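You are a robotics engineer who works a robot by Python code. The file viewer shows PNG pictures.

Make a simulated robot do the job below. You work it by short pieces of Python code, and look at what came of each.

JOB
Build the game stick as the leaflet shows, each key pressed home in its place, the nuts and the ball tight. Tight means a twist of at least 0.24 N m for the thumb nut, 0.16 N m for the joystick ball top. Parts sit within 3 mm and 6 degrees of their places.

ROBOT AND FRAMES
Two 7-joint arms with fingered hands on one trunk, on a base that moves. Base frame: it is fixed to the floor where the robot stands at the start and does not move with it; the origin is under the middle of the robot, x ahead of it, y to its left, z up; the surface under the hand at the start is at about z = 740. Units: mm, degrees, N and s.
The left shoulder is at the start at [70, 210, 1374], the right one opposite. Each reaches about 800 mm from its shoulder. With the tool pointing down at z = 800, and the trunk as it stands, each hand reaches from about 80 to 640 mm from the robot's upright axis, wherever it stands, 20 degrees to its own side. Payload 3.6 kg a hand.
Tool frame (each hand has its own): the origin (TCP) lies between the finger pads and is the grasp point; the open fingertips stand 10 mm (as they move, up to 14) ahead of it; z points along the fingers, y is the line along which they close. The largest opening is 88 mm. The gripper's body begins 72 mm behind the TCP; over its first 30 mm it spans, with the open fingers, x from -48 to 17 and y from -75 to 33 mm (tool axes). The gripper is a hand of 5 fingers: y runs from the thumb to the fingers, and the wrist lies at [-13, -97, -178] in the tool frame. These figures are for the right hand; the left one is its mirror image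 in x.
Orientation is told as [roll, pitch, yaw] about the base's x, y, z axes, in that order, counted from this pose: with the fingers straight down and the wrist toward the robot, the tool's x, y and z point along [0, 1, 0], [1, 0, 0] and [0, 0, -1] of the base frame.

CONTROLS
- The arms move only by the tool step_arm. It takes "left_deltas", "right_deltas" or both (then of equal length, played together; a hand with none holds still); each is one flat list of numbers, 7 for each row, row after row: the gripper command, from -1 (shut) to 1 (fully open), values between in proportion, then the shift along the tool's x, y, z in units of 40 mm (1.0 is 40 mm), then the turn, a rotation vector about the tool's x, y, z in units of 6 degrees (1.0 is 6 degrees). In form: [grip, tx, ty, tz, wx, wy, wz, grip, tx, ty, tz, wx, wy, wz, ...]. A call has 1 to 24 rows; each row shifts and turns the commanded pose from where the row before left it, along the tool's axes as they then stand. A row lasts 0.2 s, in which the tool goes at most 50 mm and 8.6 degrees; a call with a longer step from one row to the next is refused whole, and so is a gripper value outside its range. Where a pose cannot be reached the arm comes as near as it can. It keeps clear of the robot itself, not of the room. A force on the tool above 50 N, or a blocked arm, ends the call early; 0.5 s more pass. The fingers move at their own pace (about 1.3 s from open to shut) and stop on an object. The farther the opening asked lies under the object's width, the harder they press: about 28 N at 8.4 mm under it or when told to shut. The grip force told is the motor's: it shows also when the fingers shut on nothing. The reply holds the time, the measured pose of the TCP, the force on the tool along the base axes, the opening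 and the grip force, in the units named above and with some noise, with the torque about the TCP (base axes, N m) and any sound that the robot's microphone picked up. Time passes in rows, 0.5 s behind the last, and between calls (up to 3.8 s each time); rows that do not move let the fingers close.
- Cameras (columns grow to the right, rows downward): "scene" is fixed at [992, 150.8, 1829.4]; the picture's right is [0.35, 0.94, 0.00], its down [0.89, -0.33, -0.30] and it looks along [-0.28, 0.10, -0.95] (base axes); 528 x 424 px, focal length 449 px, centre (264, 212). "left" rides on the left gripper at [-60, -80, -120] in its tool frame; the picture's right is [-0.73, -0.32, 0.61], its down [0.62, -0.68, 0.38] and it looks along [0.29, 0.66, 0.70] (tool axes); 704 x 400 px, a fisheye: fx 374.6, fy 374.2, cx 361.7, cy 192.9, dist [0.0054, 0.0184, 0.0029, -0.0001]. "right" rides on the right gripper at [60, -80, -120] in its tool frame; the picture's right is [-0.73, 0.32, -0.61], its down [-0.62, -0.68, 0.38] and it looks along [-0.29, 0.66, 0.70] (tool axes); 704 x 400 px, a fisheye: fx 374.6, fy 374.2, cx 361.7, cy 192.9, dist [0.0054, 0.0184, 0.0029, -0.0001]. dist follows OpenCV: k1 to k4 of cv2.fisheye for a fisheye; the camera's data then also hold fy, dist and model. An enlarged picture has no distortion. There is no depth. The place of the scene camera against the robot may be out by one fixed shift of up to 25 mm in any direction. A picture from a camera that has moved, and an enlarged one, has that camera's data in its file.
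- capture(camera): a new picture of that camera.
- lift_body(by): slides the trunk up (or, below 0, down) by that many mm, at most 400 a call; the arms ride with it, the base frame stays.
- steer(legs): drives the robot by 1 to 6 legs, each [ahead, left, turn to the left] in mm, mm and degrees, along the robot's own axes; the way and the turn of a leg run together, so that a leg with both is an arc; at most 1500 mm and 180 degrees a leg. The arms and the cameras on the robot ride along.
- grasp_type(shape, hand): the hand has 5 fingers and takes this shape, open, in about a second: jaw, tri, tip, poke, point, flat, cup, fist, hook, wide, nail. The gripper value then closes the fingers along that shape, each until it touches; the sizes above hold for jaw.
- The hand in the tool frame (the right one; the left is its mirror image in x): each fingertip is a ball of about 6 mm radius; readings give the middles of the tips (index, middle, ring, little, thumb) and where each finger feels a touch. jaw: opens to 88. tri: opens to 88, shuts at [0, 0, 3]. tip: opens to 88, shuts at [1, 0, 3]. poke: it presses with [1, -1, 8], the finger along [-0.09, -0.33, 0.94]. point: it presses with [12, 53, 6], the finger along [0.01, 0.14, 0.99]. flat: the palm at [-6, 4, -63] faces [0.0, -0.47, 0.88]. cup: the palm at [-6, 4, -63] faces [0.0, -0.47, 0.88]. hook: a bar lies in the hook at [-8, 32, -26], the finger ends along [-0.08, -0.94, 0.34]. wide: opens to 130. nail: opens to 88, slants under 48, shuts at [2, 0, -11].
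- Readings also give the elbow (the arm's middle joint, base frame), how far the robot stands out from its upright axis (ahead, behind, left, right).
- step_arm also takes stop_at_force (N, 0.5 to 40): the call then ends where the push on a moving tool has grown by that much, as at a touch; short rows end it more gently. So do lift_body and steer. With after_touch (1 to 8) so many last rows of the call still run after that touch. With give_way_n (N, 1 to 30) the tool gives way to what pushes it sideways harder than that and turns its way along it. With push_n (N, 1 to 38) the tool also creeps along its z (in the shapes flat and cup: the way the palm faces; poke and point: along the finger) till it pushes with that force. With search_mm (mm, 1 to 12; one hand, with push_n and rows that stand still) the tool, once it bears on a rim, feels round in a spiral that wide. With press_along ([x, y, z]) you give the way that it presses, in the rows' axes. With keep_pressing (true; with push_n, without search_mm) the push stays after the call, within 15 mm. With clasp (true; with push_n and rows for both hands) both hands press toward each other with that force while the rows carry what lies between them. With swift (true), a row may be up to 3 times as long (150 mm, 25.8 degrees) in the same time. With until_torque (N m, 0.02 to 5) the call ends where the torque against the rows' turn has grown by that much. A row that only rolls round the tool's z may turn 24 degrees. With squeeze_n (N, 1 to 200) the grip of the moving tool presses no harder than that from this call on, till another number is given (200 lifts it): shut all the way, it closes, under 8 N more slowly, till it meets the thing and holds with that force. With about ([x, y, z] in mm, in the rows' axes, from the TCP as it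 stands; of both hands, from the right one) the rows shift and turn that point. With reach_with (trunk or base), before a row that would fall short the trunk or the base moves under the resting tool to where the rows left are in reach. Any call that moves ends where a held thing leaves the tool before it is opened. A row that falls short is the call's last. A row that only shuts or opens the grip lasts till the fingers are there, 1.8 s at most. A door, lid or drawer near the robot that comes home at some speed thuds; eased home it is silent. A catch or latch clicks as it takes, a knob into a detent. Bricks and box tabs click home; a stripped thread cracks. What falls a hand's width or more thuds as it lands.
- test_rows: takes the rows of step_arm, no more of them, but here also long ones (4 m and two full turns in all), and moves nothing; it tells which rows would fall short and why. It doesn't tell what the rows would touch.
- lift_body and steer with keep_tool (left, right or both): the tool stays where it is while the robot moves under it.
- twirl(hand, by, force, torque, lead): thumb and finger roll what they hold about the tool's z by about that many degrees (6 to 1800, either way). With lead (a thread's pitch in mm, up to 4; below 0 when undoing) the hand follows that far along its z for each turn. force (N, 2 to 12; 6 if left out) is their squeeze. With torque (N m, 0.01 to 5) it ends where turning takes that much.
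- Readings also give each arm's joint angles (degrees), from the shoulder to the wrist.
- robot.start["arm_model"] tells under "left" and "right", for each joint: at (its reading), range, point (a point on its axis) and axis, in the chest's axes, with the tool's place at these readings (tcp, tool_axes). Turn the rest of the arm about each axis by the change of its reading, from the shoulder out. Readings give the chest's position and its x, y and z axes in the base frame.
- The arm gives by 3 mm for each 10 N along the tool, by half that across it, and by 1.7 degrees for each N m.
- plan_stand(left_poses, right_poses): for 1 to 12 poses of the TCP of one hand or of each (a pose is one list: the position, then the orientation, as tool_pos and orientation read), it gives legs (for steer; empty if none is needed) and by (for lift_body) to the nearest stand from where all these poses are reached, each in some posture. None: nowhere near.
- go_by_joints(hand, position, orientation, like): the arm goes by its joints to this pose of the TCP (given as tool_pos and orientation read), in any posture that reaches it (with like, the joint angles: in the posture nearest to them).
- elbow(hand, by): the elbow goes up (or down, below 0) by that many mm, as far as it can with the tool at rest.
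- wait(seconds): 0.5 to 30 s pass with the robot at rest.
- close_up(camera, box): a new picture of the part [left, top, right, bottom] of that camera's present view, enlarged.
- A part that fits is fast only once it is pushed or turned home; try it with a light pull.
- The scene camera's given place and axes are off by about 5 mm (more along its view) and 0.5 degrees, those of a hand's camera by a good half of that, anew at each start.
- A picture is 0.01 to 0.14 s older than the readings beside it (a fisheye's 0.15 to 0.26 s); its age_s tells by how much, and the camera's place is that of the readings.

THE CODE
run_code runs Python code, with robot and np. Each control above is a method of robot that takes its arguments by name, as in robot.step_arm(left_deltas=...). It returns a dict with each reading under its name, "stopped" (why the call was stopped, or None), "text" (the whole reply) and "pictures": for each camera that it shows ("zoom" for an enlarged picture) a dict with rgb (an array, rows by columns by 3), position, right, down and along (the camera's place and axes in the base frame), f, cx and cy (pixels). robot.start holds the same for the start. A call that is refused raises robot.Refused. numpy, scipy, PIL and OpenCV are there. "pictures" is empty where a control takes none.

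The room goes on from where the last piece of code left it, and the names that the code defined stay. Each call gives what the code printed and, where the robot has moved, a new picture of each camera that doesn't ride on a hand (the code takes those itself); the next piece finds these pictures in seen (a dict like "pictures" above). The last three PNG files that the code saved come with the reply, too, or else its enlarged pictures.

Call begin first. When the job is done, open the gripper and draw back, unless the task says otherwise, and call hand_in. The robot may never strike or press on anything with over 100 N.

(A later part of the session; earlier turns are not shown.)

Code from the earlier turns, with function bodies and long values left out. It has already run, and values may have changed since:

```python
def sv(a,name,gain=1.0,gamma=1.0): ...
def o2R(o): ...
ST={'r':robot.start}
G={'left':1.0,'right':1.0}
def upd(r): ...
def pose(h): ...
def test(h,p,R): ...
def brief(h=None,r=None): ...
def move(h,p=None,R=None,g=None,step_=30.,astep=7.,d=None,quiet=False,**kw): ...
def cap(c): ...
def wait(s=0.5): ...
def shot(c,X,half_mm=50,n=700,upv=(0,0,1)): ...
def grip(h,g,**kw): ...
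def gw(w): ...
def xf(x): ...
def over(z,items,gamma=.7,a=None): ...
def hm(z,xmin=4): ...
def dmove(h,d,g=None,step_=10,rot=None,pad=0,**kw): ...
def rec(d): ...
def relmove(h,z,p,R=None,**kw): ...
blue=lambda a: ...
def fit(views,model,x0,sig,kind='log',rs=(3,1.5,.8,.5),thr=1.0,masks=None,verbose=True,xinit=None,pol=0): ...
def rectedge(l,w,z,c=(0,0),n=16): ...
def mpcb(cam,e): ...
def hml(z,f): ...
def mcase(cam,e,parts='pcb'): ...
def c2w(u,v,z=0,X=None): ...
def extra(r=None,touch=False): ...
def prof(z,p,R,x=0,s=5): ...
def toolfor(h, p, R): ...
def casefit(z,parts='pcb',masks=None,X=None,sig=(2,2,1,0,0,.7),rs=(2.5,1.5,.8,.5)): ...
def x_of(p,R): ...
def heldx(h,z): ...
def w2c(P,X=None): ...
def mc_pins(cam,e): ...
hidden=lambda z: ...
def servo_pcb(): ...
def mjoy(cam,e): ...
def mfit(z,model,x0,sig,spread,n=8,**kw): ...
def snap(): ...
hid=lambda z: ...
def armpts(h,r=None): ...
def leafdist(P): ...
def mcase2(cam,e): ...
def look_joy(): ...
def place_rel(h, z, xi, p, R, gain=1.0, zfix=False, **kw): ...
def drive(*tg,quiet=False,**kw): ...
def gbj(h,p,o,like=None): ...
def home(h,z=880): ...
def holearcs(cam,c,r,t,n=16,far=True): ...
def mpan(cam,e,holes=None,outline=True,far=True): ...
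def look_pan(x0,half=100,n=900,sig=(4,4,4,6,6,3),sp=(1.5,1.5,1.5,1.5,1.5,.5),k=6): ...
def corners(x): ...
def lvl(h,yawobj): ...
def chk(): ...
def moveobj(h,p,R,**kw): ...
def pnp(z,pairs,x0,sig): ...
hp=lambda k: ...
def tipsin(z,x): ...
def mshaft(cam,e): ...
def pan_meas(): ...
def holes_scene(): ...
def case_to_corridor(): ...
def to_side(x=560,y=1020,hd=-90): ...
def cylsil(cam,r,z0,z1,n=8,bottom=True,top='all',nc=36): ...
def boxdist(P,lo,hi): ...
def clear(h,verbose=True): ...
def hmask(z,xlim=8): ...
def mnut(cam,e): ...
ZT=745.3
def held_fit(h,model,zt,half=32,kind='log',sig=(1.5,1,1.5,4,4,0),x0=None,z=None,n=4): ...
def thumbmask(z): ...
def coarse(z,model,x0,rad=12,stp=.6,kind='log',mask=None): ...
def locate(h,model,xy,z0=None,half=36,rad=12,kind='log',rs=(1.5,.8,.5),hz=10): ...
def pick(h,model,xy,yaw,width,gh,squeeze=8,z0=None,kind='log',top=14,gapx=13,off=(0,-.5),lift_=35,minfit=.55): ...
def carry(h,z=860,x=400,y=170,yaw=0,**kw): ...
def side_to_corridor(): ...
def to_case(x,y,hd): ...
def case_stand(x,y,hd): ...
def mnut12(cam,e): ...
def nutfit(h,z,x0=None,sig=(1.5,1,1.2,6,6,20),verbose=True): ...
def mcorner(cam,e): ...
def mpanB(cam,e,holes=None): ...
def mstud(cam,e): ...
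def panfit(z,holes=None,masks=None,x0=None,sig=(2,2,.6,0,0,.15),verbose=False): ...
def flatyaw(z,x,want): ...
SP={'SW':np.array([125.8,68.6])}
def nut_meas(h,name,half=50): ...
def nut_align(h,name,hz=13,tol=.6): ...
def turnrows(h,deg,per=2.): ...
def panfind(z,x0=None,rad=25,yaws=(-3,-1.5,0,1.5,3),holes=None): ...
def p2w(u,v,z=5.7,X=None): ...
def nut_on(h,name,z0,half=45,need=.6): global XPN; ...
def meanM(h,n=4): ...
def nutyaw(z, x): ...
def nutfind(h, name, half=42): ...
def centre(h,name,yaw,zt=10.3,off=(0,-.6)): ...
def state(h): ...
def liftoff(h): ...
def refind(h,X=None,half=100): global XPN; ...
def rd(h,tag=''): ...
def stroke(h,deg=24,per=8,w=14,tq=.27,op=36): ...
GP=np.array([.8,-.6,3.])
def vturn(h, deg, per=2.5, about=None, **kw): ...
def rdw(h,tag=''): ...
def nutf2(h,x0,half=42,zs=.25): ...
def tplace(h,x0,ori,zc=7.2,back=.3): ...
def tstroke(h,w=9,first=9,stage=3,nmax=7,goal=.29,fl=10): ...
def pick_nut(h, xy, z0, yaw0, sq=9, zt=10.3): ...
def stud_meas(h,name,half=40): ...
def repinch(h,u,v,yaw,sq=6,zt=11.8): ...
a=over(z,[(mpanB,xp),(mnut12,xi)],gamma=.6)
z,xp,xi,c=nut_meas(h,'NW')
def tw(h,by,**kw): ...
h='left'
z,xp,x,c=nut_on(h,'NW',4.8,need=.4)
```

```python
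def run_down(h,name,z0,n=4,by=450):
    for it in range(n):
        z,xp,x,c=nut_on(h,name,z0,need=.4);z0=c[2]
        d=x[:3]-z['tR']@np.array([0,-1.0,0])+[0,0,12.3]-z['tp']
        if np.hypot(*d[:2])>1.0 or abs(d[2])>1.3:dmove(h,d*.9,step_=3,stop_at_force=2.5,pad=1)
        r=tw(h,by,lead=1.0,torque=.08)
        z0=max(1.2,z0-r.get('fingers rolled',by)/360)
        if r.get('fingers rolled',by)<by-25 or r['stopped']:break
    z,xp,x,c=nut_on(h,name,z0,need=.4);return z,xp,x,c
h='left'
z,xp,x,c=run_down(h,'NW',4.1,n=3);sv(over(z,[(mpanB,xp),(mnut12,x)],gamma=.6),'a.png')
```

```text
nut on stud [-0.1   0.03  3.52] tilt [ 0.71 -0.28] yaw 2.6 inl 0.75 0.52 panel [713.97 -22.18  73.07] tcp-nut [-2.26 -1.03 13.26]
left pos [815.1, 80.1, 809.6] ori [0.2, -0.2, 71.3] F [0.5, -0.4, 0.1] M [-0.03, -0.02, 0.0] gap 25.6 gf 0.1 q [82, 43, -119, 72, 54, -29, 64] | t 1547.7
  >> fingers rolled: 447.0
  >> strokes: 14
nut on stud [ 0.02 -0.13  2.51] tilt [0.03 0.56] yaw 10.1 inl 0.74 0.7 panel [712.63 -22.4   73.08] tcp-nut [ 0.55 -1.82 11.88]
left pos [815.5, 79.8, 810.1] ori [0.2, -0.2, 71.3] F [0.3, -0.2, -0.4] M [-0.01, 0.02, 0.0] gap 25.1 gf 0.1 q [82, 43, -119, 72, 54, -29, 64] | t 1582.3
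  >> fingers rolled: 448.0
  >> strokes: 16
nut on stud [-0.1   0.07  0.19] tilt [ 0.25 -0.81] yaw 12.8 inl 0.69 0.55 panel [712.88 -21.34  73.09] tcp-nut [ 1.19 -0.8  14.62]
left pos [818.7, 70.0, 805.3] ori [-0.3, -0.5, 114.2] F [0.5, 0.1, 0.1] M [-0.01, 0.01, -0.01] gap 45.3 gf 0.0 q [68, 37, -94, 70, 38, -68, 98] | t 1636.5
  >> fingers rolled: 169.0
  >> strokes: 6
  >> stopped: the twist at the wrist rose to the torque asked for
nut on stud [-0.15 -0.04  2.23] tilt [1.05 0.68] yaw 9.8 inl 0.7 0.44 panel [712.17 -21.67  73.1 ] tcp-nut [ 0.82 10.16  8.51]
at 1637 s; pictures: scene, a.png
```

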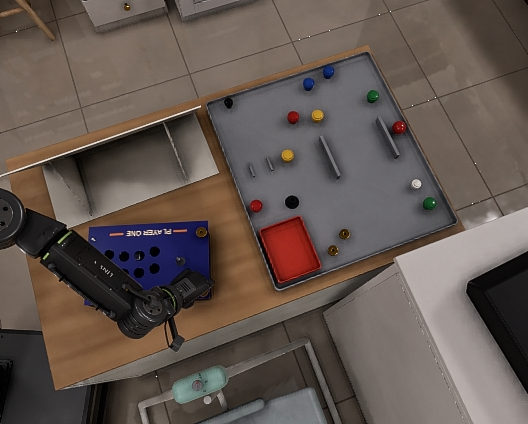

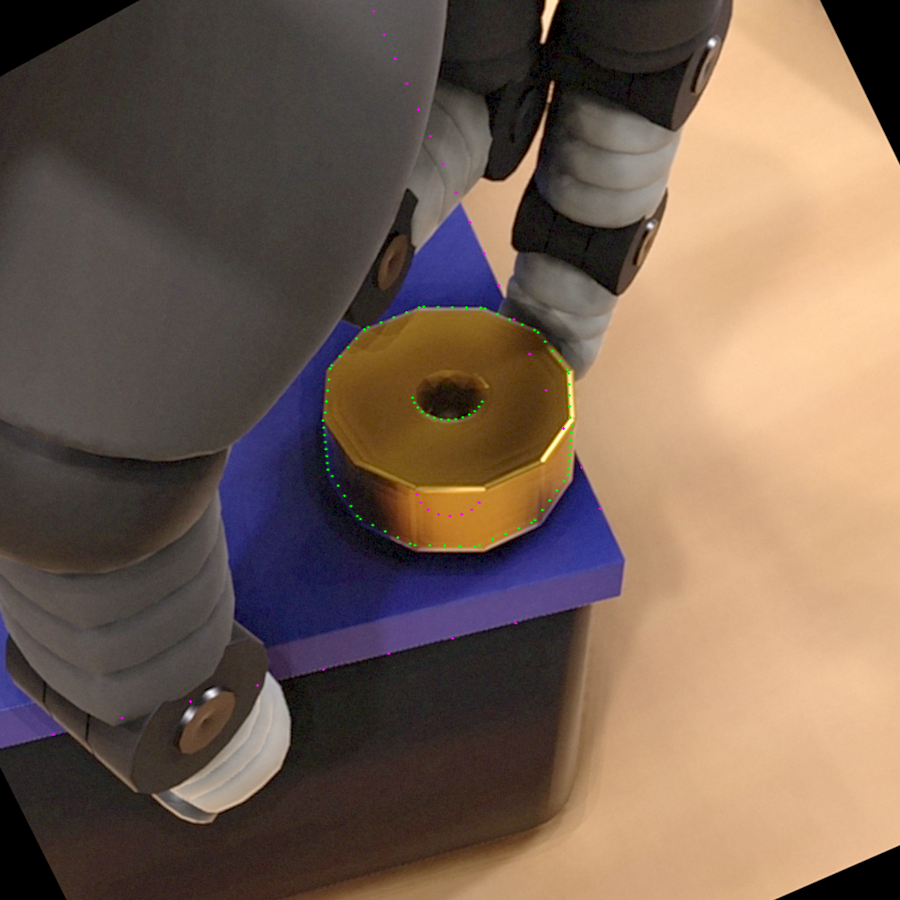

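```python
h='left'
print(ST['r']['left_shape'])
dmove(h,[0,0,35],step_=5,stop_at_force=4);grip(h,gw(36))
XN=np.r_[(xf(xp)[0]+xf(xp)[1]@np.r_[SP['NW'],0])[:2],796.6,0,0,10]
move(h,XN[:3]+[0,0,50],[0,0,75],step_=10,quiet=True)
z,x=nutf2(h,XN,zs=.8);XN=x.copy()
for ori in ([56,0,33],[56,0,-15]):test(h,XN[:3]+[0,0,10],ori)
move(h,XN[:3]+[0,0,80],[0,0,33],step_=10,astep=6,quiet=True);clear(h)
move(h,XN[:3]+[0,0,70],[56,0,33],step_=10,astep=5,stop_at_force=8);clear(h)
```

```text
tip
nut [814.72  78.15 796.8 ] yaw 11.6 0.64 inl 0.81
every row is in reach
left fingertips at the last pose, as now bent (base frame): [[833.0, 93.0, 806.0], [827.0, 52.0, 836.0], [823.0, 52.0, 851.0], [823.0, 52.0, 862.0], [792.0, 66.0, 806.0]]
every row is in reach
left fingertips at the last pose, as now bent (base frame): [[838.0, 74.0, 806.0], [804.0, 51.0, 836.0], [802.0, 54.0, 851.0], [802.0, 54.0, 862.0], [791.0, 86.0, 806.0]]
left elbow [ 566. -199. 1133.] wrist [ 724.   35. 1056.] leaflet [146. 146. 236.] counter [716. 432. 359.]
left pos [817.1, 78.7, 867.8] ori [55.7, 0.1, 33.0] F [0.3, -0.4, -0.2] M [-0.03, -0.01, 0.0] gap 35.5 gf 0.1 q [67, 48, -98, 92, 0, -55, 33] | t 1647.4
left elbow [ 572. -204. 1107.] wrist [811. -91. 982.] leaflet [128. 128. 319.] counter [715. 522. 356.]
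at 1647 s; pictures: scene, 1609_zoom.png
```

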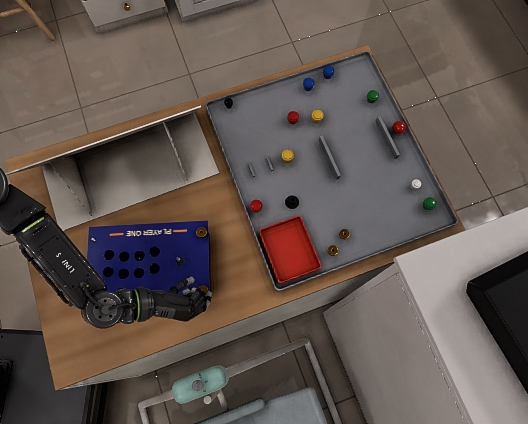

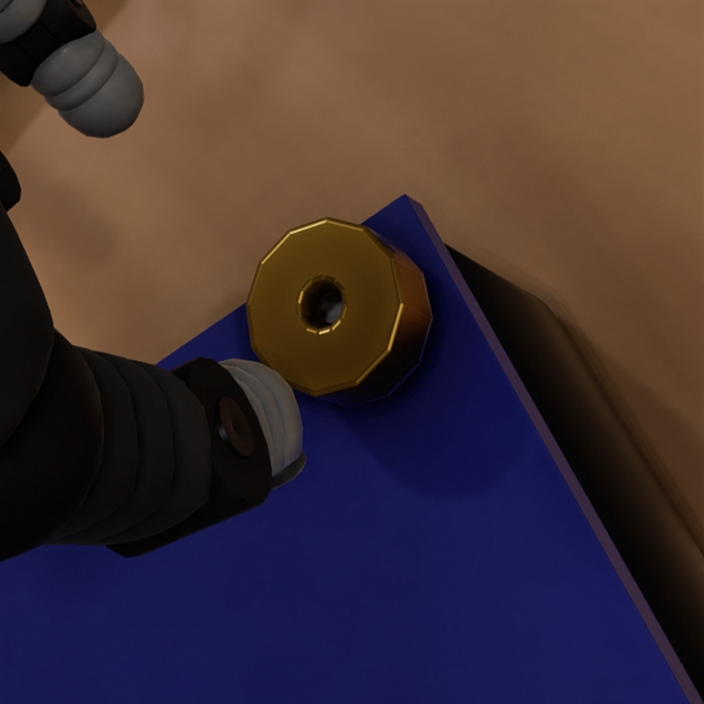

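```python
h='left'
upd(robot.elbow(hand=h,by=40));clear(h);brief(h)
z,x,a=tplace(h,XN,[56,0,34],zc=7.8,back=-1.0);XN=x.copy();clear(h)
wait();z=shot(h,x[:3]+[0,0,6],42,800);sv(np.hstack([a,over(z,[(mnut12,x)],gamma=.6)]),'a.png')
```

```text
left elbow [ 589. -189. 1143.] wrist [812. -92. 980.] leaflet [167. 167. 319.] counter [697. 523. 357.]
left pos [817.6, 78.3, 867.4] ori [55.8, 0.0, 33.0] F [-0.2, -0.1, -0.8] M [-0.01, 0.01, -0.01] gap 35.5 gf 0.1 q [80, 46, -116, 92, 1, -55, 45] | t 1648.5
nut [813.45  78.19 796.84] yaw 11.5 0.64 inl 0.87
 d [ -1.11   1.9  -13.22] fw 2.2
 d [ 0.64 -1.77 -1.26] fw -1.8
 d [0.95 0.55 0.25] fw -0.1
 d [-0.67  0.03  0.45] fw 0.4
left elbow [ 612. -191. 1105.] wrist [814. -94. 916.] leaflet [154. 154. 333.] counter [685. 525. 359.]
at 1657 s; pictures: scene, a.png
```

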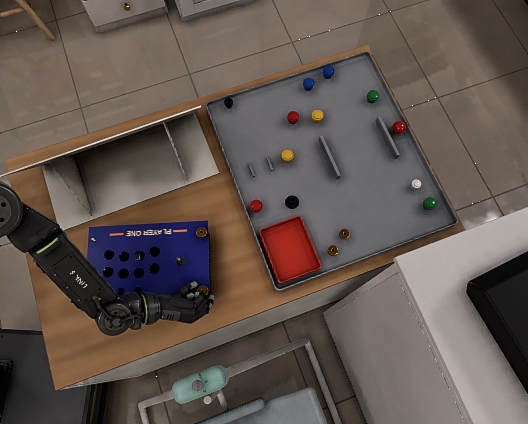

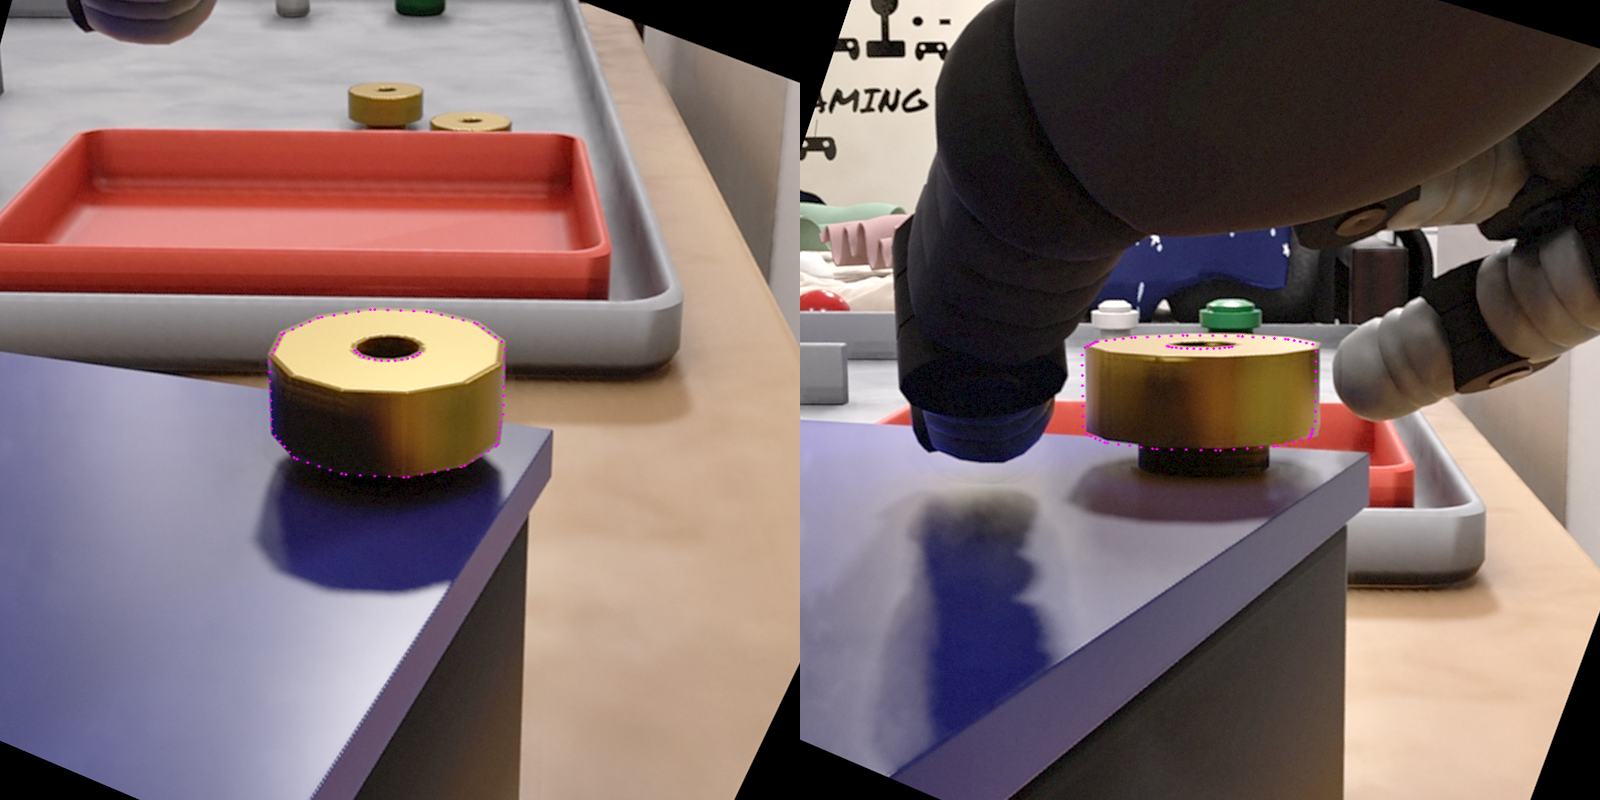

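```python
h='left'
dmove(h,[0,0,-1.3],step_=2,stop_at_force=2,pad=1)
best,b=tstroke(h,nmax=12);print(best);clear(h);sv(b,'a.png')
```

```text
shut p [813.6, 79.8, 806.1] o [56.2, 0.5, 34.3] F [-1.6  0.7  0.3] M [0.03, -0.02, 0.05] gap 18.1 27.5 [[0.2, 15.7, 2.5], [-0.4, -15.0, 1.4]] [[-0.6, 13.4, 1.9], [0.3, -11.8, 2.1]]  
0 p [812.1, 80.1, 805.9] o [56.1, 0.2, 25.6] F [-2.2  3.   0.4] M [0.02, 0.03, 0.13] gap 17.6 28.5 [[0.2, 15.7, 2.5], [-0.1, -13.6, 2.5]] [[-0.3, 12.3, 1.6], [-0.6, -12.1, 2.2]]  
1 p [812.3, 80.1, 805.6] o [56.3, 0.3, 22.8] F [-5.3  3.1  2.7] M [0.0, 0.0, 0.16] gap 17.6 28.0 [[0.2, 15.7, 2.5], [-0.1, -13.6, 2.5]] [[-1.2, 12.8, 2.0], [-0.9, -11.0, 2.0]]  
2 p [812.0, 80.2, 805.7] o [56.5, 0.3, 19.7] F [-3.2  4.4  2.6] M [0.02, -0.03, 0.12] gap 17.6 27.9 [[0.2, 15.7, 2.5], [-0.1, -13.6, 2.5]] [[-1.3, 13.1, 2.3], [-0.7, -11.3, 2.0]]  
3 p [811.8, 80.2, 805.8] o [56.2, 0.5, 16.8] F [-2.3  5.   0.9] M [-0.04, -0.06, 0.17] gap 17.2 28.0 [[0.4, 15.7, 3.1], [-0.6, -14.4, 2.0]] [[-1.0, 13.5, 1.6], [-1.0, -10.2, 2.3]]  
4 p [811.9, 80.3, 805.8] o [56.3, 0.5, 13.6] F [-3.1  5.9  1. ] M [0.02, -0.05, 0.13] gap 17.5 27.3 [[0.4, 15.7, 3.1], [0.2, -13.9, 2.3]] [[-1.1, 13.8, 2.0], [-1.7, -10.2, 2.6]]  
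5 p [811.9, 80.3, 805.7] o [56.3, 0.4, 10.5] F [-2.4  6.9  1.3] M [0.0, 0.0, 0.18] gap 17.5 27.5 [[0.4, 15.7, 3.1], [0.2, -13.9, 2.3]] [[-1.9, 14.2, 2.0], [-0.3, -9.5, 1.7]]  
6 p [811.9, 80.6, 805.7] o [56.4, 0.3, 7.7] F [-1.8  6.   1.4] M [0.0, 0.01, 0.22] gap 17.5 27.5 [[0.4, 15.7, 3.1], [0.2, -13.9, 2.3]] [[-0.8, 13.7, 1.9], [0.1, -10.6, 1.4]]  
7 p [811.9, 80.6, 805.7] o [56.6, 0.3, 4.9] F [-1.2  7.2  1. ] M [0.0, -0.04, 0.19] gap 17.4 27.4 [[0.4, 15.7, 3.1], [0.2, -13.9, 2.3]] [[-0.9, 13.7, 1.3], [0.8, -10.5, 2.2]]  
8 p [811.8, 83.1, 805.7] o [56.4, 0.2, 1.5] F [ 1.4 10.3 -0.5] M [0.02, -0.09, 0.07] gap 17.0 26.5 [[0.0, 13.8, 2.7], [1.0, -13.7, 0.6]] [[-0.9, 13.5, 1.0], [0.5, -10.7, -1.6]]  
0.22
left elbow [ 554. -213. 1102.] wrist [720. -59. 916.] leaflet [113. 109. 244.] counter [732. 519. 352.]
at 1670 s; pictures: scene, a.png
```

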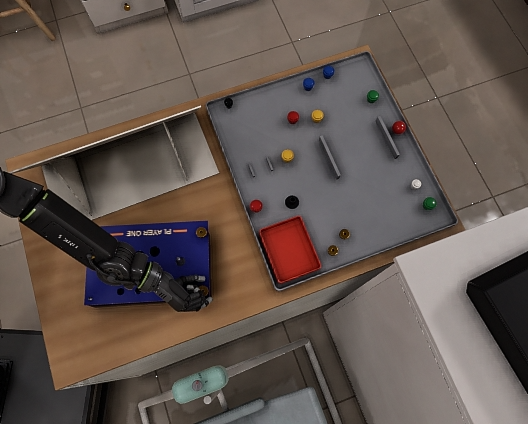

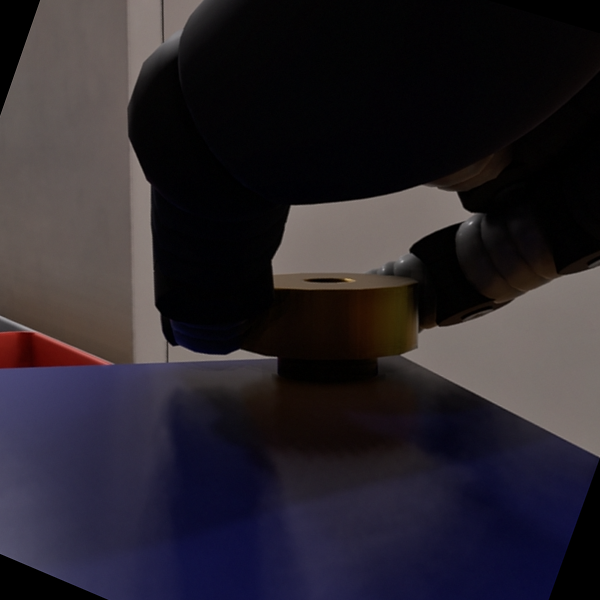

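```python
def tighten(h,x0,roll,psi,back,zc=7.3,lead=8,**kw):
    dmove(h,[0,0,30],step_=6,stop_at_force=4)
    Rt=o2R([roll,0,psi]);gp=GP*[1 if h=='right' else -1,1,1]
    move(h,x0[:3]+[0,0,50]-Rt@gp,Rt,step_=10,astep=5,quiet=True,stop_at_force=6);clear(h,False)
    z,x=nutf2(h,x0);ps=psi+((x[5]+15+lead-psi+15)%30-15);print('start yaw',ps)
    z,x,a=tplace(h,x,[roll,0,ps],zc=zc,back=back)
    best,b=tstroke(h,**kw);print('best',best);clear(h)
    return x,best,b
h='left'
XN,best,b=tighten(h,XN,56,45,.3,nmax=9);sv(b,'a.png')
```

```text
nut [814.35  79.28 797.  ] yaw 18.4 0.66 inl 0.74
start yaw 41.39999961853027
nut [813.7   77.98 797.09] yaw 18.7 0.65 inl 0.88
 d [  0.29  -0.85 -14.63] fw -0.8
 d [-0.28 -0.29  0.8 ] fw -0.0
shut p [814.7, 77.0, 806.4] o [55.8, 0.1, 41.3] F [-0.7 -0.  -0.1] M [0.01, -0.02, -0.07] gap 18.6 27.7 [[-1.3, 14.8, 2.7], [0.9, -14.5, 2.0]] [[-1.5, 12.2, 2.8], [-0.1, -11.8, 1.8]]  
0 p [814.3, 76.4, 807.4] o [56.2, 0.1, 32.9] F [-1.5  1.6  2.4] M [0.03, 0.03, 0.09] gap 18.1 28.0 [[-0.1, 14.4, 2.4], [0.9, -14.5, 2.0]] [[0.3, 12.5, 2.3], [0.8, -10.9, 2.3]]  
1 p [814.1, 76.7, 807.5] o [56.2, 0.2, 29.9] F [-2.7  0.4  3.7] M [-0.02, 0.05, 0.17] gap 18.1 28.0 [[-0.1, 14.4, 2.4], [0.0, -15.0, 1.7]] [[-0.3, 12.1, 2.8], [-0.2, -10.8, 1.9]]  
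2 p [813.1, 77.7, 806.3] o [56.3, 0.3, 26.9] F [-2.8  1.4  3.6] M [0.02, 0.01, 0.23] gap 18.0 28.0 [[-0.2, 15.3, 3.0], [-0.9, -13.9, 1.4]] [[0.0, 12.9, 3.5], [-0.9, -11.2, 1.7]]  
3 p [813.0, 77.6, 806.4] o [56.3, 0.4, 24.0] F [-2.2  2.   1.5] M [-0.01, 0.01, 0.16] gap 18.0 28.1 [[-0.2, 15.3, 3.0], [-0.9, -13.9, 1.4]] [[0.3, 12.6, 3.0], [-0.7, -10.4, 1.0]]  
4 p [813.1, 77.5, 806.1] o [56.1, 0.3, 21.1] F [-3.6  1.5  2.8] M [-0.01, 0.04, 0.24] gap 18.0 28.1 [[-0.2, 15.3, 3.0], [-0.9, -13.9, 1.4]] [[0.1, 13.3, 3.3], [-1.3, -11.3, 2.0]]  
5 p [813.1, 77.5, 805.8] o [56.2, 0.4, 17.8] F [-4.6 -0.5  3.8] M [0.01, -0.04, 0.2] gap 18.0 27.8 [[-0.2, 15.3, 3.0], [-0.9, -13.9, 1.4]] [[0.4, 13.0, 3.2], [-0.9, -11.1, 2.2]]  
6 p [812.9, 77.6, 806.0] o [56.2, 0.4, 15.1] F [-3.8  0.2  1.8] M [0.0, 0.04, 0.23] gap 18.0 27.4 [[-0.2, 15.3, 3.0], [-0.9, -13.9, 1.4]] [[-0.5, 13.0, 3.0], [0.3, -11.6, 2.3]]  
7 p [812.8, 77.6, 806.0] o [56.0, 0.4, 12.1] F [-2.8  0.7  1.8] M [0.01, 0.02, 0.26] gap 18.0 28.0 [[-0.2, 15.3, 3.0], [-0.9, -13.9, 1.4]] [[0.4, 12.9, 2.3], [-0.3, -10.8, 1.4]]  
   mean [ 0.   -0.02  0.25] [-3.48  0.64  1.86]
8 p [813.0, 77.4, 805.9] o [56.3, 0.3, 8.7] F [-2.8  1.8  1.7] M [0.01, -0.04, 0.24] gap 18.0 28.4 [[0.1, 14.8, 3.3], [0.0, -15.4, 1.7]] [[0.0, 13.2, 2.9], [0.4, -11.4, 2.0]]  
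best 0.25
left elbow [ 567. -203. 1118.] wrist [740. -79. 916.] leaflet [134. 129. 262.] counter [718. 531. 361.]
at 1692 s; pictures: scene, a.png
```

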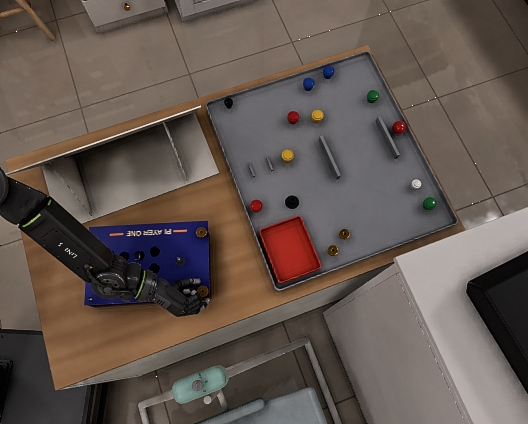

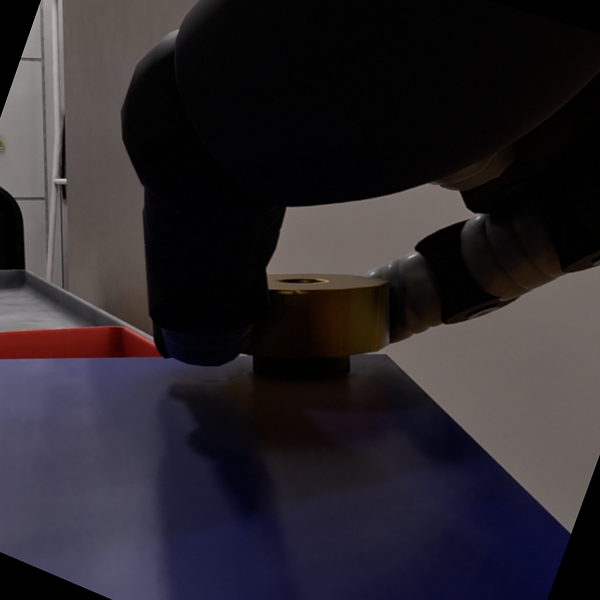

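```python
h='left'
XN,best,b=tighten(h,XN,56,50,.3,nmax=11,goal=.31);sv(b,'a.png')
```

```text
nut [813.87  77.84 797.25] yaw 3.5 0.63 inl 0.68
start yaw 56.5
nut [815.35  76.44 797.29] yaw 3.5 0.64 inl 0.96
 d [  1.12  -0.52 -15.58] fw -1.2
 d [-0.78  1.93  1.5 ] fw 1.7
 d [ 0.3  -0.16  0.07] fw -0.3
shut p [820.2, 74.7, 805.1] o [55.7, 0.2, 56.1] F [ 2.  -1.5  0.2] M [-0.09, 0.02, -0.1] gap 15.2 22.6 [[-2.3, 10.9, 3.8], [0.0, -10.8, 0.4]] [[1.3, 11.3, 6.7], [2.0, -11.2, 1.8]]  
0 p [819.9, 73.1, 805.8] o [55.7, 0.4, 47.7] F [ 4.5 -1.2 -0.3] M [-0.01, 0.0, 0.05] gap 15.3 21.1 [[-1.3, 11.2, 2.8], [0.0, -10.8, 0.4]] [[0.7, 10.6, 5.8], [2.4, -10.6, 5.0]]  
1 p [819.5, 72.8, 805.9] o [55.8, 0.0, 44.7] F [ 5.1 -0.6 -0.7] M [0.02, -0.06, 0.11] gap 15.8 22.5 [[-0.6, 11.9, 2.5], [0.0, -10.8, 0.4]] [[1.3, 11.3, 6.4], [3.1, -12.2, 4.2]]  
2 p [820.5, 73.2, 807.3] o [55.9, 0.3, 41.9] F [ 4.6 -2.4 -0.8] M [-0.12, 0.07, 0.08] gap 15.0 21.3 [[-0.6, 11.9, 2.5], [-0.9, -11.4, 1.1]] [[1.4, 10.0, 5.9], [3.4, -11.3, 6.0]]  
3 p [819.8, 72.1, 806.4] o [55.9, 0.3, 38.7] F [ 3.4 -4.7 -0.4] M [-0.02, 0.05, 0.16] gap 15.0 20.1 [[0.3, 11.9, 2.2], [-2.0, -11.1, 0.8]] [[0.9, 10.8, 5.4], [1.7, -11.7, 7.5]]  
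4 p [819.5, 71.6, 806.7] o [56.0, 0.2, 35.9] F [ 5.1 -4.3  0.5] M [-0.04, 0.06, 0.15] gap 15.1 19.9 [[0.3, 11.9, 2.2], [-2.0, -11.1, 0.8]] [[1.3, 11.2, 4.8], [2.2, -11.5, 7.1]]  
5 p [819.3, 71.6, 808.0] o [56.1, 0.4, 32.7] F [ 4.5 -4.   1.9] M [0.01, 0.02, 0.06] gap 15.0 19.9 [[0.5, 11.6, 3.4], [-2.0, -11.1, 0.8]] [[2.2, 10.8, 5.9], [2.0, -12.1, 8.0]]  
best 0.16
left elbow [ 614. -187. 1114.] wrist [812. -99. 918.] leaflet [162. 162. 331.] counter [681. 530. 363.]
at 1713 s; pictures: scene, a.png
```

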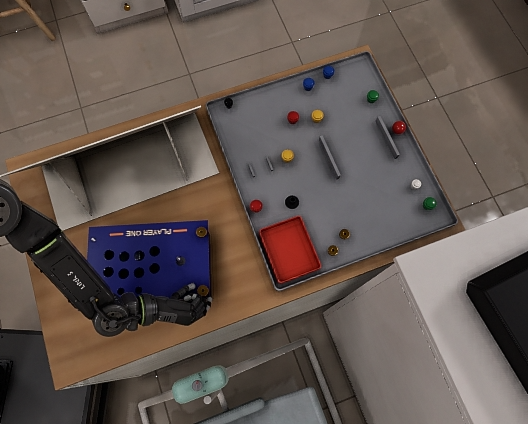

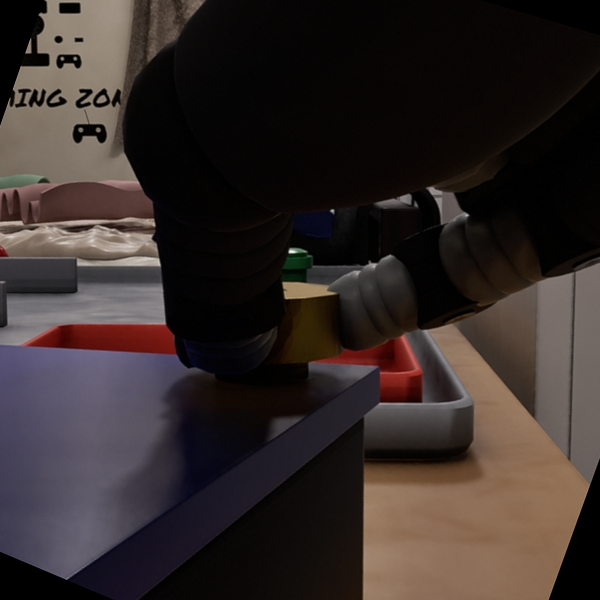

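```python
def tclose(h,w=9):
    for it in range(4):
        grip(h,gw(w),squeeze_n=200);T=[]
        for k in range(2):
            r=ST['r'];t=r.get(h+'_touch') or [None]*5
            if t[0] and t[4]:T.append((np.array(t[0])+t[4])/2)
            if k==0:wait()
        rdw(h,'shut');p,R=pose(h);fw=R[:,2]*[1,1,0];fw/=np.linalg.norm(fw)
        if not T:grip(h,gw(36));raise RuntimeError('no touch')
        e=(R@(np.mean(T,0)-[0,0,2.2]))@fw;gap=ST['r'][h+'_finger_gap'];f=np.array(ST['r'][h+'_mean force'])@fw;print('   e',round(e,1),'gap',gap,'f',round(f,1))
        if abs(e)<1.3 and abs(f)<2.2:return True
        grip(h,gw(36));s=np.clip(.6*e-.25*f,-2,2);s=np.sign(s)*max(abs(s),1.0);dmove(h,s*fw,step_=2,pad=1)
    return False
def tstroke(h,w=9,first=9,stage=3,nmax=7,goal=.29,fl=10):
    if not tclose(h,w):raise RuntimeError('no good grip')
    best=0
    for k in range(nmax):
        r=vturn(h,first if k==0 else stage,per=3,until_torque=goal+.05);m,F=rdw(h,k)
        if m>goal-.05 or r['stopped']:
            M,F=meanM(h,3);m=(3*M[2]+m)/4;print('   mean',round(m,3),F)
        if r['stopped'] or m>goal or np.hypot(*F[:2])>fl or m<best-.1:best=max(best,m);break
        best=max(best,m)
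    z=shot(h,pose(h)[0],42,600)
    grip(h,gw(36));return best,z['rgb']
h='left'
XN[2]=796.85
XN,best,b=tighten(h,XN,56,45,0,nmax=11,goal=.31);sv(b,'a.png')
```

```text
nut [812.94  80.77 796.99] yaw 4.3 0.59 inl 0.73
start yaw 57.30000019073486
nut [814.23  77.36 797.13] yaw 4.3 0.64 inl 0.96
 d [ -1.62   1.01 -14.01] fw 1.9
 d [ 1.31 -1.31 -0.43] fw -1.8
 d [ 0.24 -0.98 -1.13] fw -0.7
 d [-0.7   0.64  0.62] fw 0.9
shut p [818.3, 73.9, 804.9] o [55.7, 0.3, 56.6] F [ 5.6 -2.4 -3. ] M [-0.04, -0.05, -0.14] gap 15.7 25.1 [[-2.4, 12.7, 3.2], [-0.3, -10.3, 0.6]] [[0.2, 13.0, 7.7], [-0.4, -10.2, 0.9]]  
   e 1.4 gap 15.7 f -5.9
shut p [813.9, 78.5, 806.2] o [56.2, 0.2, 56.9] F [-0.2  0.7 -0.2] M [0.05, -0.02, -0.09] gap 18.6 28.3 [[0.0, 15.4, 2.9], [-0.5, -15.3, 2.0]] [[0.4, 13.0, 3.1], [-0.7, -11.7, 1.6]]  
   e 0.0 gap 18.6 f 0.5
0 p [814.2, 76.3, 806.1] o [56.2, 0.5, 48.5] F [-1.2  0.2  0.8] M [-0.04, 0.04, 0.04] gap 17.7 28.2 [[0.1, 15.4, 2.8], [-1.6, -14.0, 1.4]] [[-0.6, 13.8, 3.2], [-1.3, -11.0, 1.9]]  
1 p [813.7, 76.0, 806.0] o [56.2, 0.5, 45.6] F [-0.8  2.3  0.2] M [-0.04, 0.06, 0.1] gap 18.0 28.3 [[0.1, 15.4, 2.8], [-2.2, -13.3, 1.3]] [[0.2, 14.5, 3.0], [-1.7, -10.3, 2.8]]  
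2 p [812.4, 77.3, 806.2] o [55.9, 0.4, 42.7] F [-2.3  0.5  2.1] M [-0.02, -0.01, 0.18] gap 18.0 28.0 [[0.0, 17.1, 2.9], [-2.2, -13.3, 1.3]] [[-0.3, 14.4, 2.6], [-0.7, -9.9, 1.4]]  
3 p [812.4, 77.3, 806.3] o [56.0, 0.3, 39.7] F [-3.1 -1.1  1.7] M [-0.02, 0.03, 0.24] gap 18.0 27.9 [[0.0, 17.1, 2.9], [-2.2, -13.3, 1.3]] [[0.2, 14.4, 3.2], [-0.7, -10.1, 2.1]]  
4 p [812.4, 77.4, 806.7] o [56.2, 0.5, 36.6] F [-4.  -1.1  0.6] M [-0.02, 0.07, 0.27] gap 18.0 27.5 [[0.0, 17.1, 2.9], [-2.2, -13.3, 1.3]] [[0.9, 15.3, 3.0], [-1.4, -9.6, 1.5]]  
   mean 0.242 [-3.66 -0.59  0.13]
5 p [812.4, 77.1, 806.2] o [56.1, 0.4, 33.9] F [-2.   1.4  0.6] M [0.03, 0.0, 0.24] gap 18.2 28.0 [[0.0, 17.1, 2.9], [-1.0, -13.4, 1.3]] [[0.1, 13.8, 2.9], [-0.7, -10.2, 1.8]]  
6 p [812.2, 77.3, 806.2] o [56.3, 0.2, 30.6] F [-1.   0.4  0. ] M [-0.03, 0.0, 0.25] gap 18.2 27.9 [[0.0, 17.1, 2.9], [-1.0, -13.4, 1.3]] [[-0.2, 14.0, 3.1], [-1.2, -10.0, 2.4]]  
7 p [812.1, 77.4, 806.2] o [56.2, 0.2, 27.9] F [-2.5 -1.3  0.2] M [-0.01, 0.0, 0.24] gap 18.2 27.8 [[0.0, 17.1, 2.9], [-1.0, -13.4, 1.3]] [[0.6, 13.8, 3.0], [-0.7, -9.3, 1.6]]  
8 p [811.9, 77.6, 806.5] o [56.3, 0.4, 25.0] F [-0.9 -0.8  0. ] M [-0.01, -0.01, 0.28] gap 18.3 28.1 [[0.0, 17.1, 2.9], [-1.0, -13.4, 1.3]] [[0.6, 14.7, 3.0], [-0.5, -10.1, 2.1]]  
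   mean 0.28 [-1.16 -1.09 -0.06]
9 p [812.0, 77.7, 805.9] o [56.1, 0.3, 22.0] F [-0.8 -0.1 -0.5] M [0.06, -0.02, 0.22] gap 18.7 28.0 [[0.0, 17.1, 2.9], [0.2, -13.3, 1.6]] [[0.1, 13.8, 2.5], [-0.5, -10.5, 2.1]]  
10 p [811.9, 77.6, 806.3] o [56.1, 0.1, 18.9] F [-0.2  1.4 -0.8] M [0.05, -0.05, 0.32] gap 18.7 27.7 [[0.0, 17.1, 2.9], [0.2, -13.3, 1.6]] [[0.5, 13.7, 2.9], [0.1, -9.8, 2.0]]  
   mean 0.303 [-0.32  2.41 -0.46]
best 0.30250000000000005
left elbow [ 584. -196. 1121.] wrist [765. -88. 918.] leaflet [146. 145. 286.] counter [703. 531. 360.]
at 1749 s; pictures: scene, a.png
```

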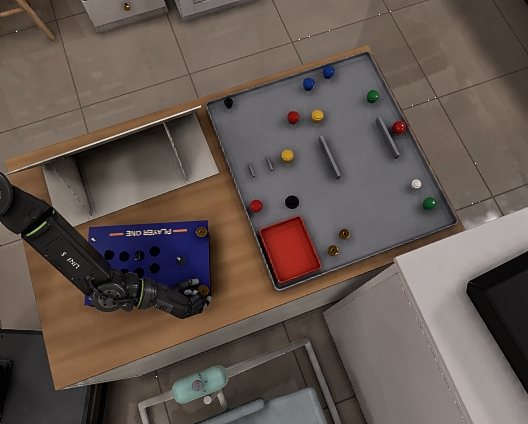

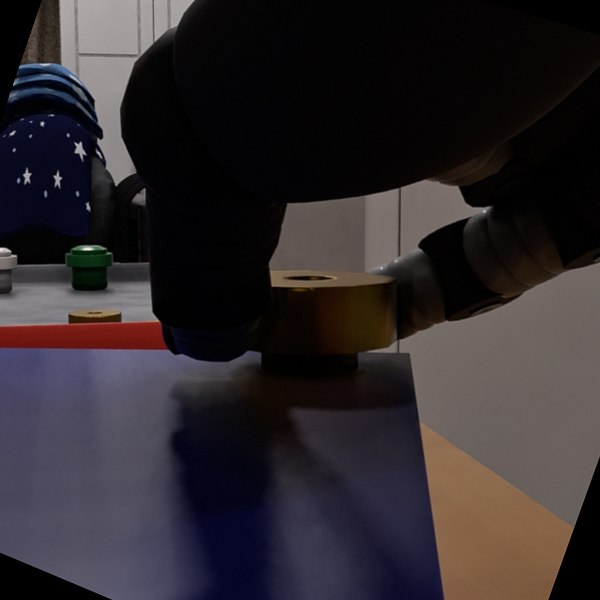

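```python
h='left'
XN[2]=796.85
XN,best,b=tighten(h,XN,56,40,-.5,nmax=11,goal=.325);sv(b,'a.png')
```

```text
nut [813.57  78.94 796.87] yaw 17.5 0.63 inl 0.79
start yaw 40.5
nut [812.97  79.56 796.95] yaw 17.7 0.66 inl 0.8
 d [ -0.96   0.55 -15.33] fw 1.0
 d [ 0.78 -0.36  2.03] fw -0.8
 d [-1.63 -1.57 -0.16] fw -0.1
 d [1.76 0.96 0.16] fw -0.4
shut p [811.2, 81.4, 807.0] o [56.2, -0.1, 40.9] F [-3.8  2.4  0.3] M [0.0, -0.01, 0.08] gap 15.4 21.1 [[-0.5, 14.6, 2.4], [0.2, -15.8, 2.7]] [[-1.2, 12.7, 2.0], [-0.1, -11.0, 2.4]]  
   e -0.3 gap 15.4 f 4.3
shut p [816.8, 76.8, 806.9] o [56.1, -0.2, 40.6] F [ 1.2  0.7 -0.3] M [-0.01, -0.01, -0.14] gap 16.6 26.3 [[0.2, 14.6, 2.4], [0.8, -15.8, 1.4]] [[0.8, 12.0, 3.7], [0.5, -12.0, 2.1]]  
   e 0.5 gap 16.6 f -0.3
0 p [816.3, 76.3, 806.8] o [56.0, 0.2, 31.9] F [-2.5  1.1 -0.1] M [-0.02, 0.05, 0.09] gap 17.2 26.6 [[0.2, 14.6, 2.4], [-2.1, -15.4, 2.0]] [[-0.2, 12.1, 3.2], [-0.8, -12.0, 0.9]]  
1 p [813.7, 77.1, 808.0] o [56.1, 0.2, 29.1] F [-1.3 -0.7  1.1] M [-0.01, 0.06, 0.11] gap 17.2 26.7 [[0.2, 14.6, 2.4], [-2.1, -15.4, 2.0]] [[0.2, 12.0, 3.4], [-1.1, -11.9, 2.6]]  
2 p [813.7, 77.1, 808.2] o [56.3, 0.2, 26.1] F [-3.3  0.1  0. ] M [-0.03, 0.04, 0.18] gap 17.6 28.0 [[0.2, 14.6, 2.4], [-2.7, -14.9, 2.4]] [[0.3, 11.9, 2.8], [-1.7, -12.0, 1.4]]  
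3 p [813.4, 77.1, 808.4] o [56.1, 0.0, 23.2] F [-2.6 -0.7  0.9] M [-0.03, 0.07, 0.24] gap 17.6 27.6 [[0.2, 14.6, 2.4], [-2.4, -15.2, 1.4]] [[0.0, 12.7, 3.2], [-2.5, -12.6, 1.1]]  
4 p [811.9, 77.6, 807.5] o [56.1, 0.2, 20.3] F [-2.6  0.4  0.5] M [-0.05, 0.03, 0.24] gap 17.0 27.1 [[-0.2, 16.2, 3.8], [-2.1, -14.3, 1.0]] [[0.1, 13.6, 3.5], [-2.1, -10.8, 2.2]]  
5 p [811.9, 77.5, 807.5] o [56.5, -0.1, 17.1] F [-3.4  1.3 -0.3] M [-0.01, 0.04, 0.3] gap 17.0 26.4 [[-0.2, 16.2, 3.8], [-2.1, -14.3, 1.0]] [[0.2, 13.3, 3.5], [-1.8, -11.0, 2.4]]  
   mean 0.3 [-3.55  1.33  0.13]
6 p [811.9, 77.6, 807.5] o [56.5, 0.0, 14.3] F [-3.9 -0.6 -0.2] M [-0.02, 0.04, 0.3] gap 17.3 27.5 [[-0.2, 16.2, 3.8], [-2.1, -14.3, 1.0]] [[-1.1, 13.3, 2.8], [-1.9, -11.4, 2.2]]  
   mean 0.312 [-3.64 -0.04 -0.02]
7 p [811.9, 77.7, 807.1] o [56.5, -0.1, 11.0] F [-3.7 -2.1  0.7] M [0.0, 0.02, 0.3] gap 17.4 27.8 [[0.2, 14.2, 4.5], [-0.9, -15.0, 0.2]] [[-1.6, 13.0, 3.1], [0.0, -11.8, 1.6]]  
   mean 0.32 [-3.51 -1.48  0.9 ]
8 p [812.0, 78.0, 806.5] o [56.2, -0.2, 8.3] F [-3.4 -0.5  0.3] M [0.03, -0.06, 0.33] gap 17.3 28.4 [[0.2, 14.2, 4.5], [-0.9, -15.0, 0.2]] [[-0.5, 13.6, 2.3], [0.4, -11.3, 1.8]]  
   mean 0.353 [-3.09 -0.19  0.05]
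best 0.35250000000000004
left elbow [ 568. -204. 1119.] wrist [736. -77. 917.] leaflet [135. 129. 259.] counter [719. 530. 360.]
at 1784 s; pictures: scene, a.png
```

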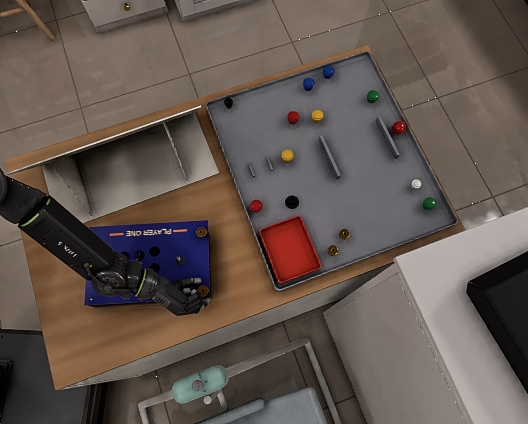

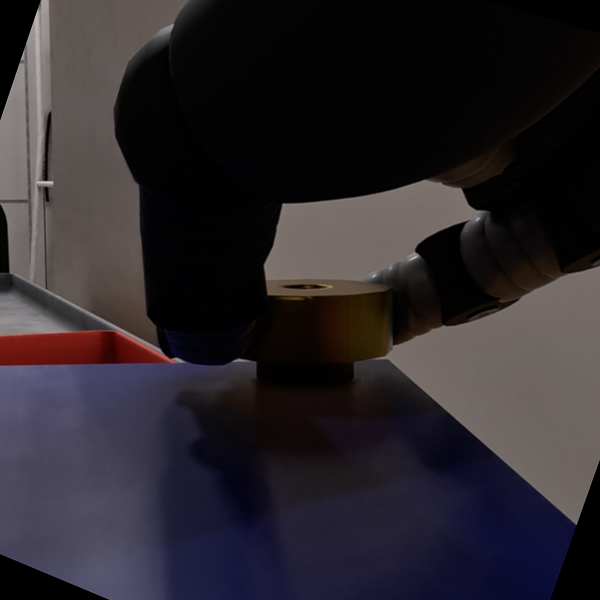

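```python
h='left'
dmove(h,[0,0,45],step_=6,stop_at_force=4)
z,x=nutf2(h,XN);XNW=x.copy()
move(h,XN[:3]+[0,0,90],[0,0,60],step_=12,astep=5,quiet=True);clear(h)
move(h,[840,-60,890],[0,0,67],quiet=True);clear(h)
carry(h,z=890,quiet=True);clear(h)
drive((855,-790,67),quiet=True);brief()
to_side(480,1045,-45);brief()
```

```text
nut [812.51  78.31 796.98] yaw 9.6 0.64 inl 0.94
left elbow [ 574. -191. 1199.] wrist [ 753.   -0. 1067.] leaflet [209. 203. 267.] counter [713. 452. 359.]
left elbow [ 535. -208. 1197.] wrist [ 790. -145. 1068.] leaflet [195. 189. 303.] counter [748. 579. 486.]
left elbow [ 541. -207. 1177.] wrist [ 803. -275. 1066.] leaflet [177. 176. 320.] counter [741. 703. 613.]
left pos [854.0, -355.8, 887.3] ori [-0.1, -0.2, 67.3] F [0.6, 0.8, -0.9] M [-0.02, 0.0, 0.01] gap 34.7 gf 0.1 q [83, 56, -118, 136, 22, -72, 99] | t 1795.6
right pos [1168.6, -489.5, 894.3] ori [-0.2, -0.1, 66.9] F [0.0, -0.1, -0.2] M [-0.01, 0.02, 0.01] gap 37.9 gf 0.1 q [58, 60, -89, 137, 22, -79, 85] | t 1795.6
base [ 480.  1043.   -44.8] t 1826.2
left pos [883.5, 883.0, 886.6] ori [0.3, -0.4, -44.6] F [-5.7, -0.9, -1.1] M [0.1, -0.36, -0.03] gap 34.7 gf 0.0 q [83, 55, -118, 137, 21, -73, 100] | t 1826.2
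right pos [642.9, 640.8, 892.9] ori [-0.2, 0.0, -45.2] F [0.5, -0.6, 0.0] M [-0.01, 0.01, 0.03] gap 37.9 gf 0.0 q [58, 60, -89, 137, 22, -79, 85] | t 1826.2
at 1826 s; pictures: scene, 1837_zoom.png
```

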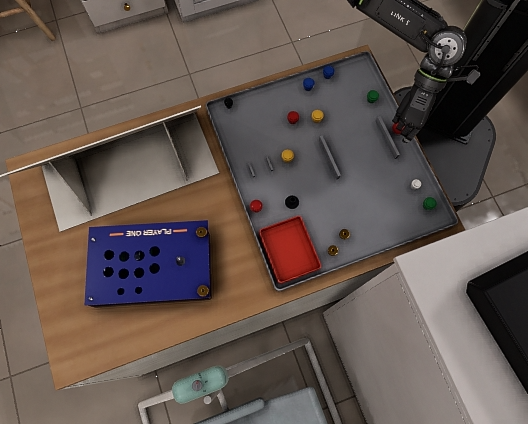

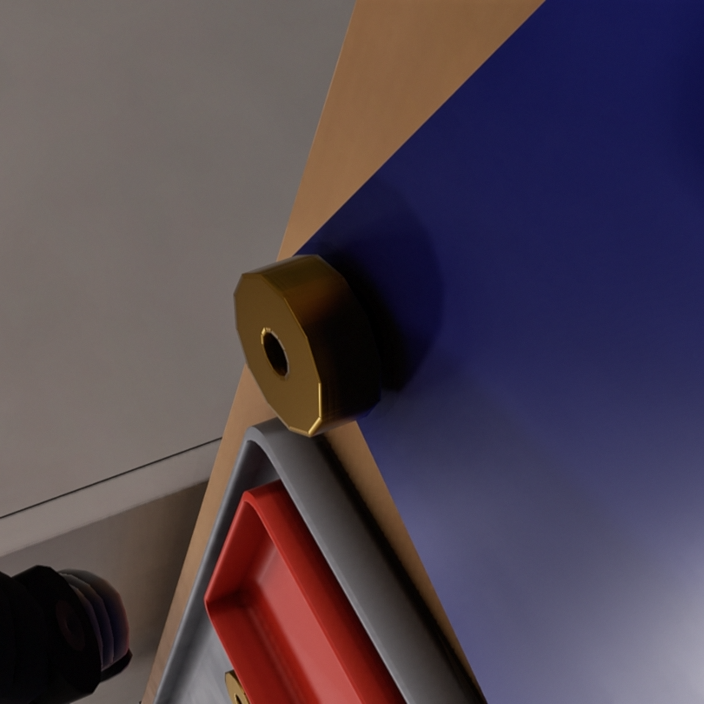

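```python
h='left'
clear(h)
dmove(h,[-60,0,0],step_=15,pad=2);rdw(h);clear(h)
dmove(h,[-50,-10,0],step_=15,pad=2);rdw(h);clear(h);brief(h)
P=cap(h);sv(P['rgb'],'a.png')
```

```text
left elbow [ 982. 1179. 1176.] wrist [ 820.  962. 1066.] leaflet [991. 838. 801.] counter [240.  85.  39.]
 p [824.7, 883.3, 885.4] o [0.3, -0.4, -44.6] F [ 0.1  0.9 -0.6] M [-0.01, -0.01, -0.01] gap 34.7 0.2 [[0.2, 24.4, 3.8], [0.3, -24.9, 2.7]] []  
left elbow [ 983. 1091. 1207.] wrist [ 762.  964. 1063.] leaflet [992. 819. 778.] counter [189. 102.  97.]
 p [772.1, 873.3, 888.2] o [0.3, -0.4, -44.6] F [-0.1  0.  -0.1] M [0.03, -0.03, 0.01] gap 34.7 0.1 [[0.2, 24.4, 3.8], [0.3, -24.9, 2.7]] []  
left elbow [ 927.  967. 1262.] wrist [ 710.  952. 1066.] leaflet [924. 792. 746.] counter [190. 138. 149.]
left pos [772.1, 873.3, 888.2] ori [0.3, -0.4, -44.6] F [0.2, -0.8, 0.1] M [0.03, -0.03, 0.01] gap 34.7 gf 0.1 q [103, 12, -142, 143, 29, -81, 147] | t 1829.2
at 1829 s; pictures: scene, a.png
```

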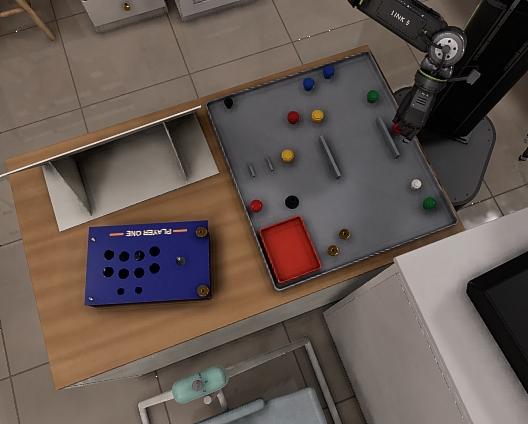

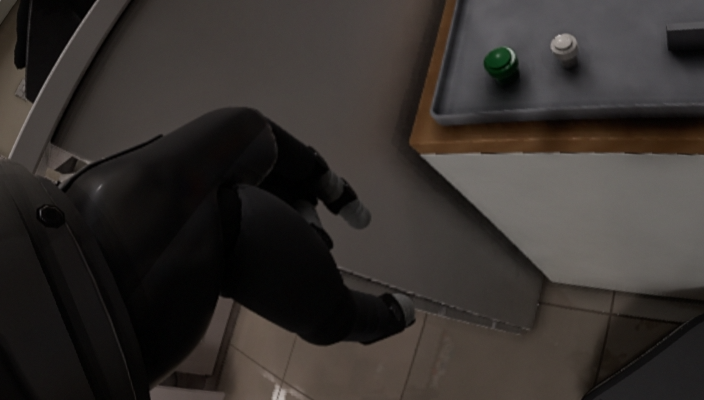

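```python
h='right'
grip(h,gw(37))
test(h,[820,400,758],[0,0,-25])
move(h,[740,520,870],[0,0,-35],quiet=True);clear(h)
move(h,[805,420,830],[0,0,-28],step_=20,stop_at_force=6);clear(h)
wait();z=shot(h,[815,405,750],90,900)
sv(over(z,[(mnut,np.array([820.3,400,ZT+1,0,0,0])),(mnut,np.array([792.1,443,ZT+1,0,0,0]))],gamma=.7),'a.png')
```

```text
right hand would fall short: row 8 (row 8: the arm is stretched; short by 5.0 mm and 0.0 degrees; the last pose is in reach with the trunk moved by -150.0 mm; with reach_with the robot looks for a place from which the rows are in reach)
right fingertips at the last pose, as now bent (base frame): [[842.0, 390.0, 756.0], [815.0, 396.0, 799.0], [806.0, 384.0, 805.0], [802.0, 376.0, 811.0], [798.0, 411.0, 757.0]]
right elbow [ 370.  550. 1117.] wrist [ 653.  568. 1048.] leaflet [395. 375. 407.] counter [551. 267. 180.]
right pos [804.7, 418.5, 832.1] ori [0.1, 0.1, -28.2] F [0.2, -0.7, 0.0] M [0.0, -0.01, -0.02] gap 37.9 gf 0.0 q [67, 34, -87, 60, 67, -36, 17] | t 1837.7
right elbow [ 457.  563. 1106.] wrist [ 711.  454. 1011.] leaflet [386. 329. 341.] counter [465. 209. 118.]
at 1838 s; pictures: scene, a.png
```

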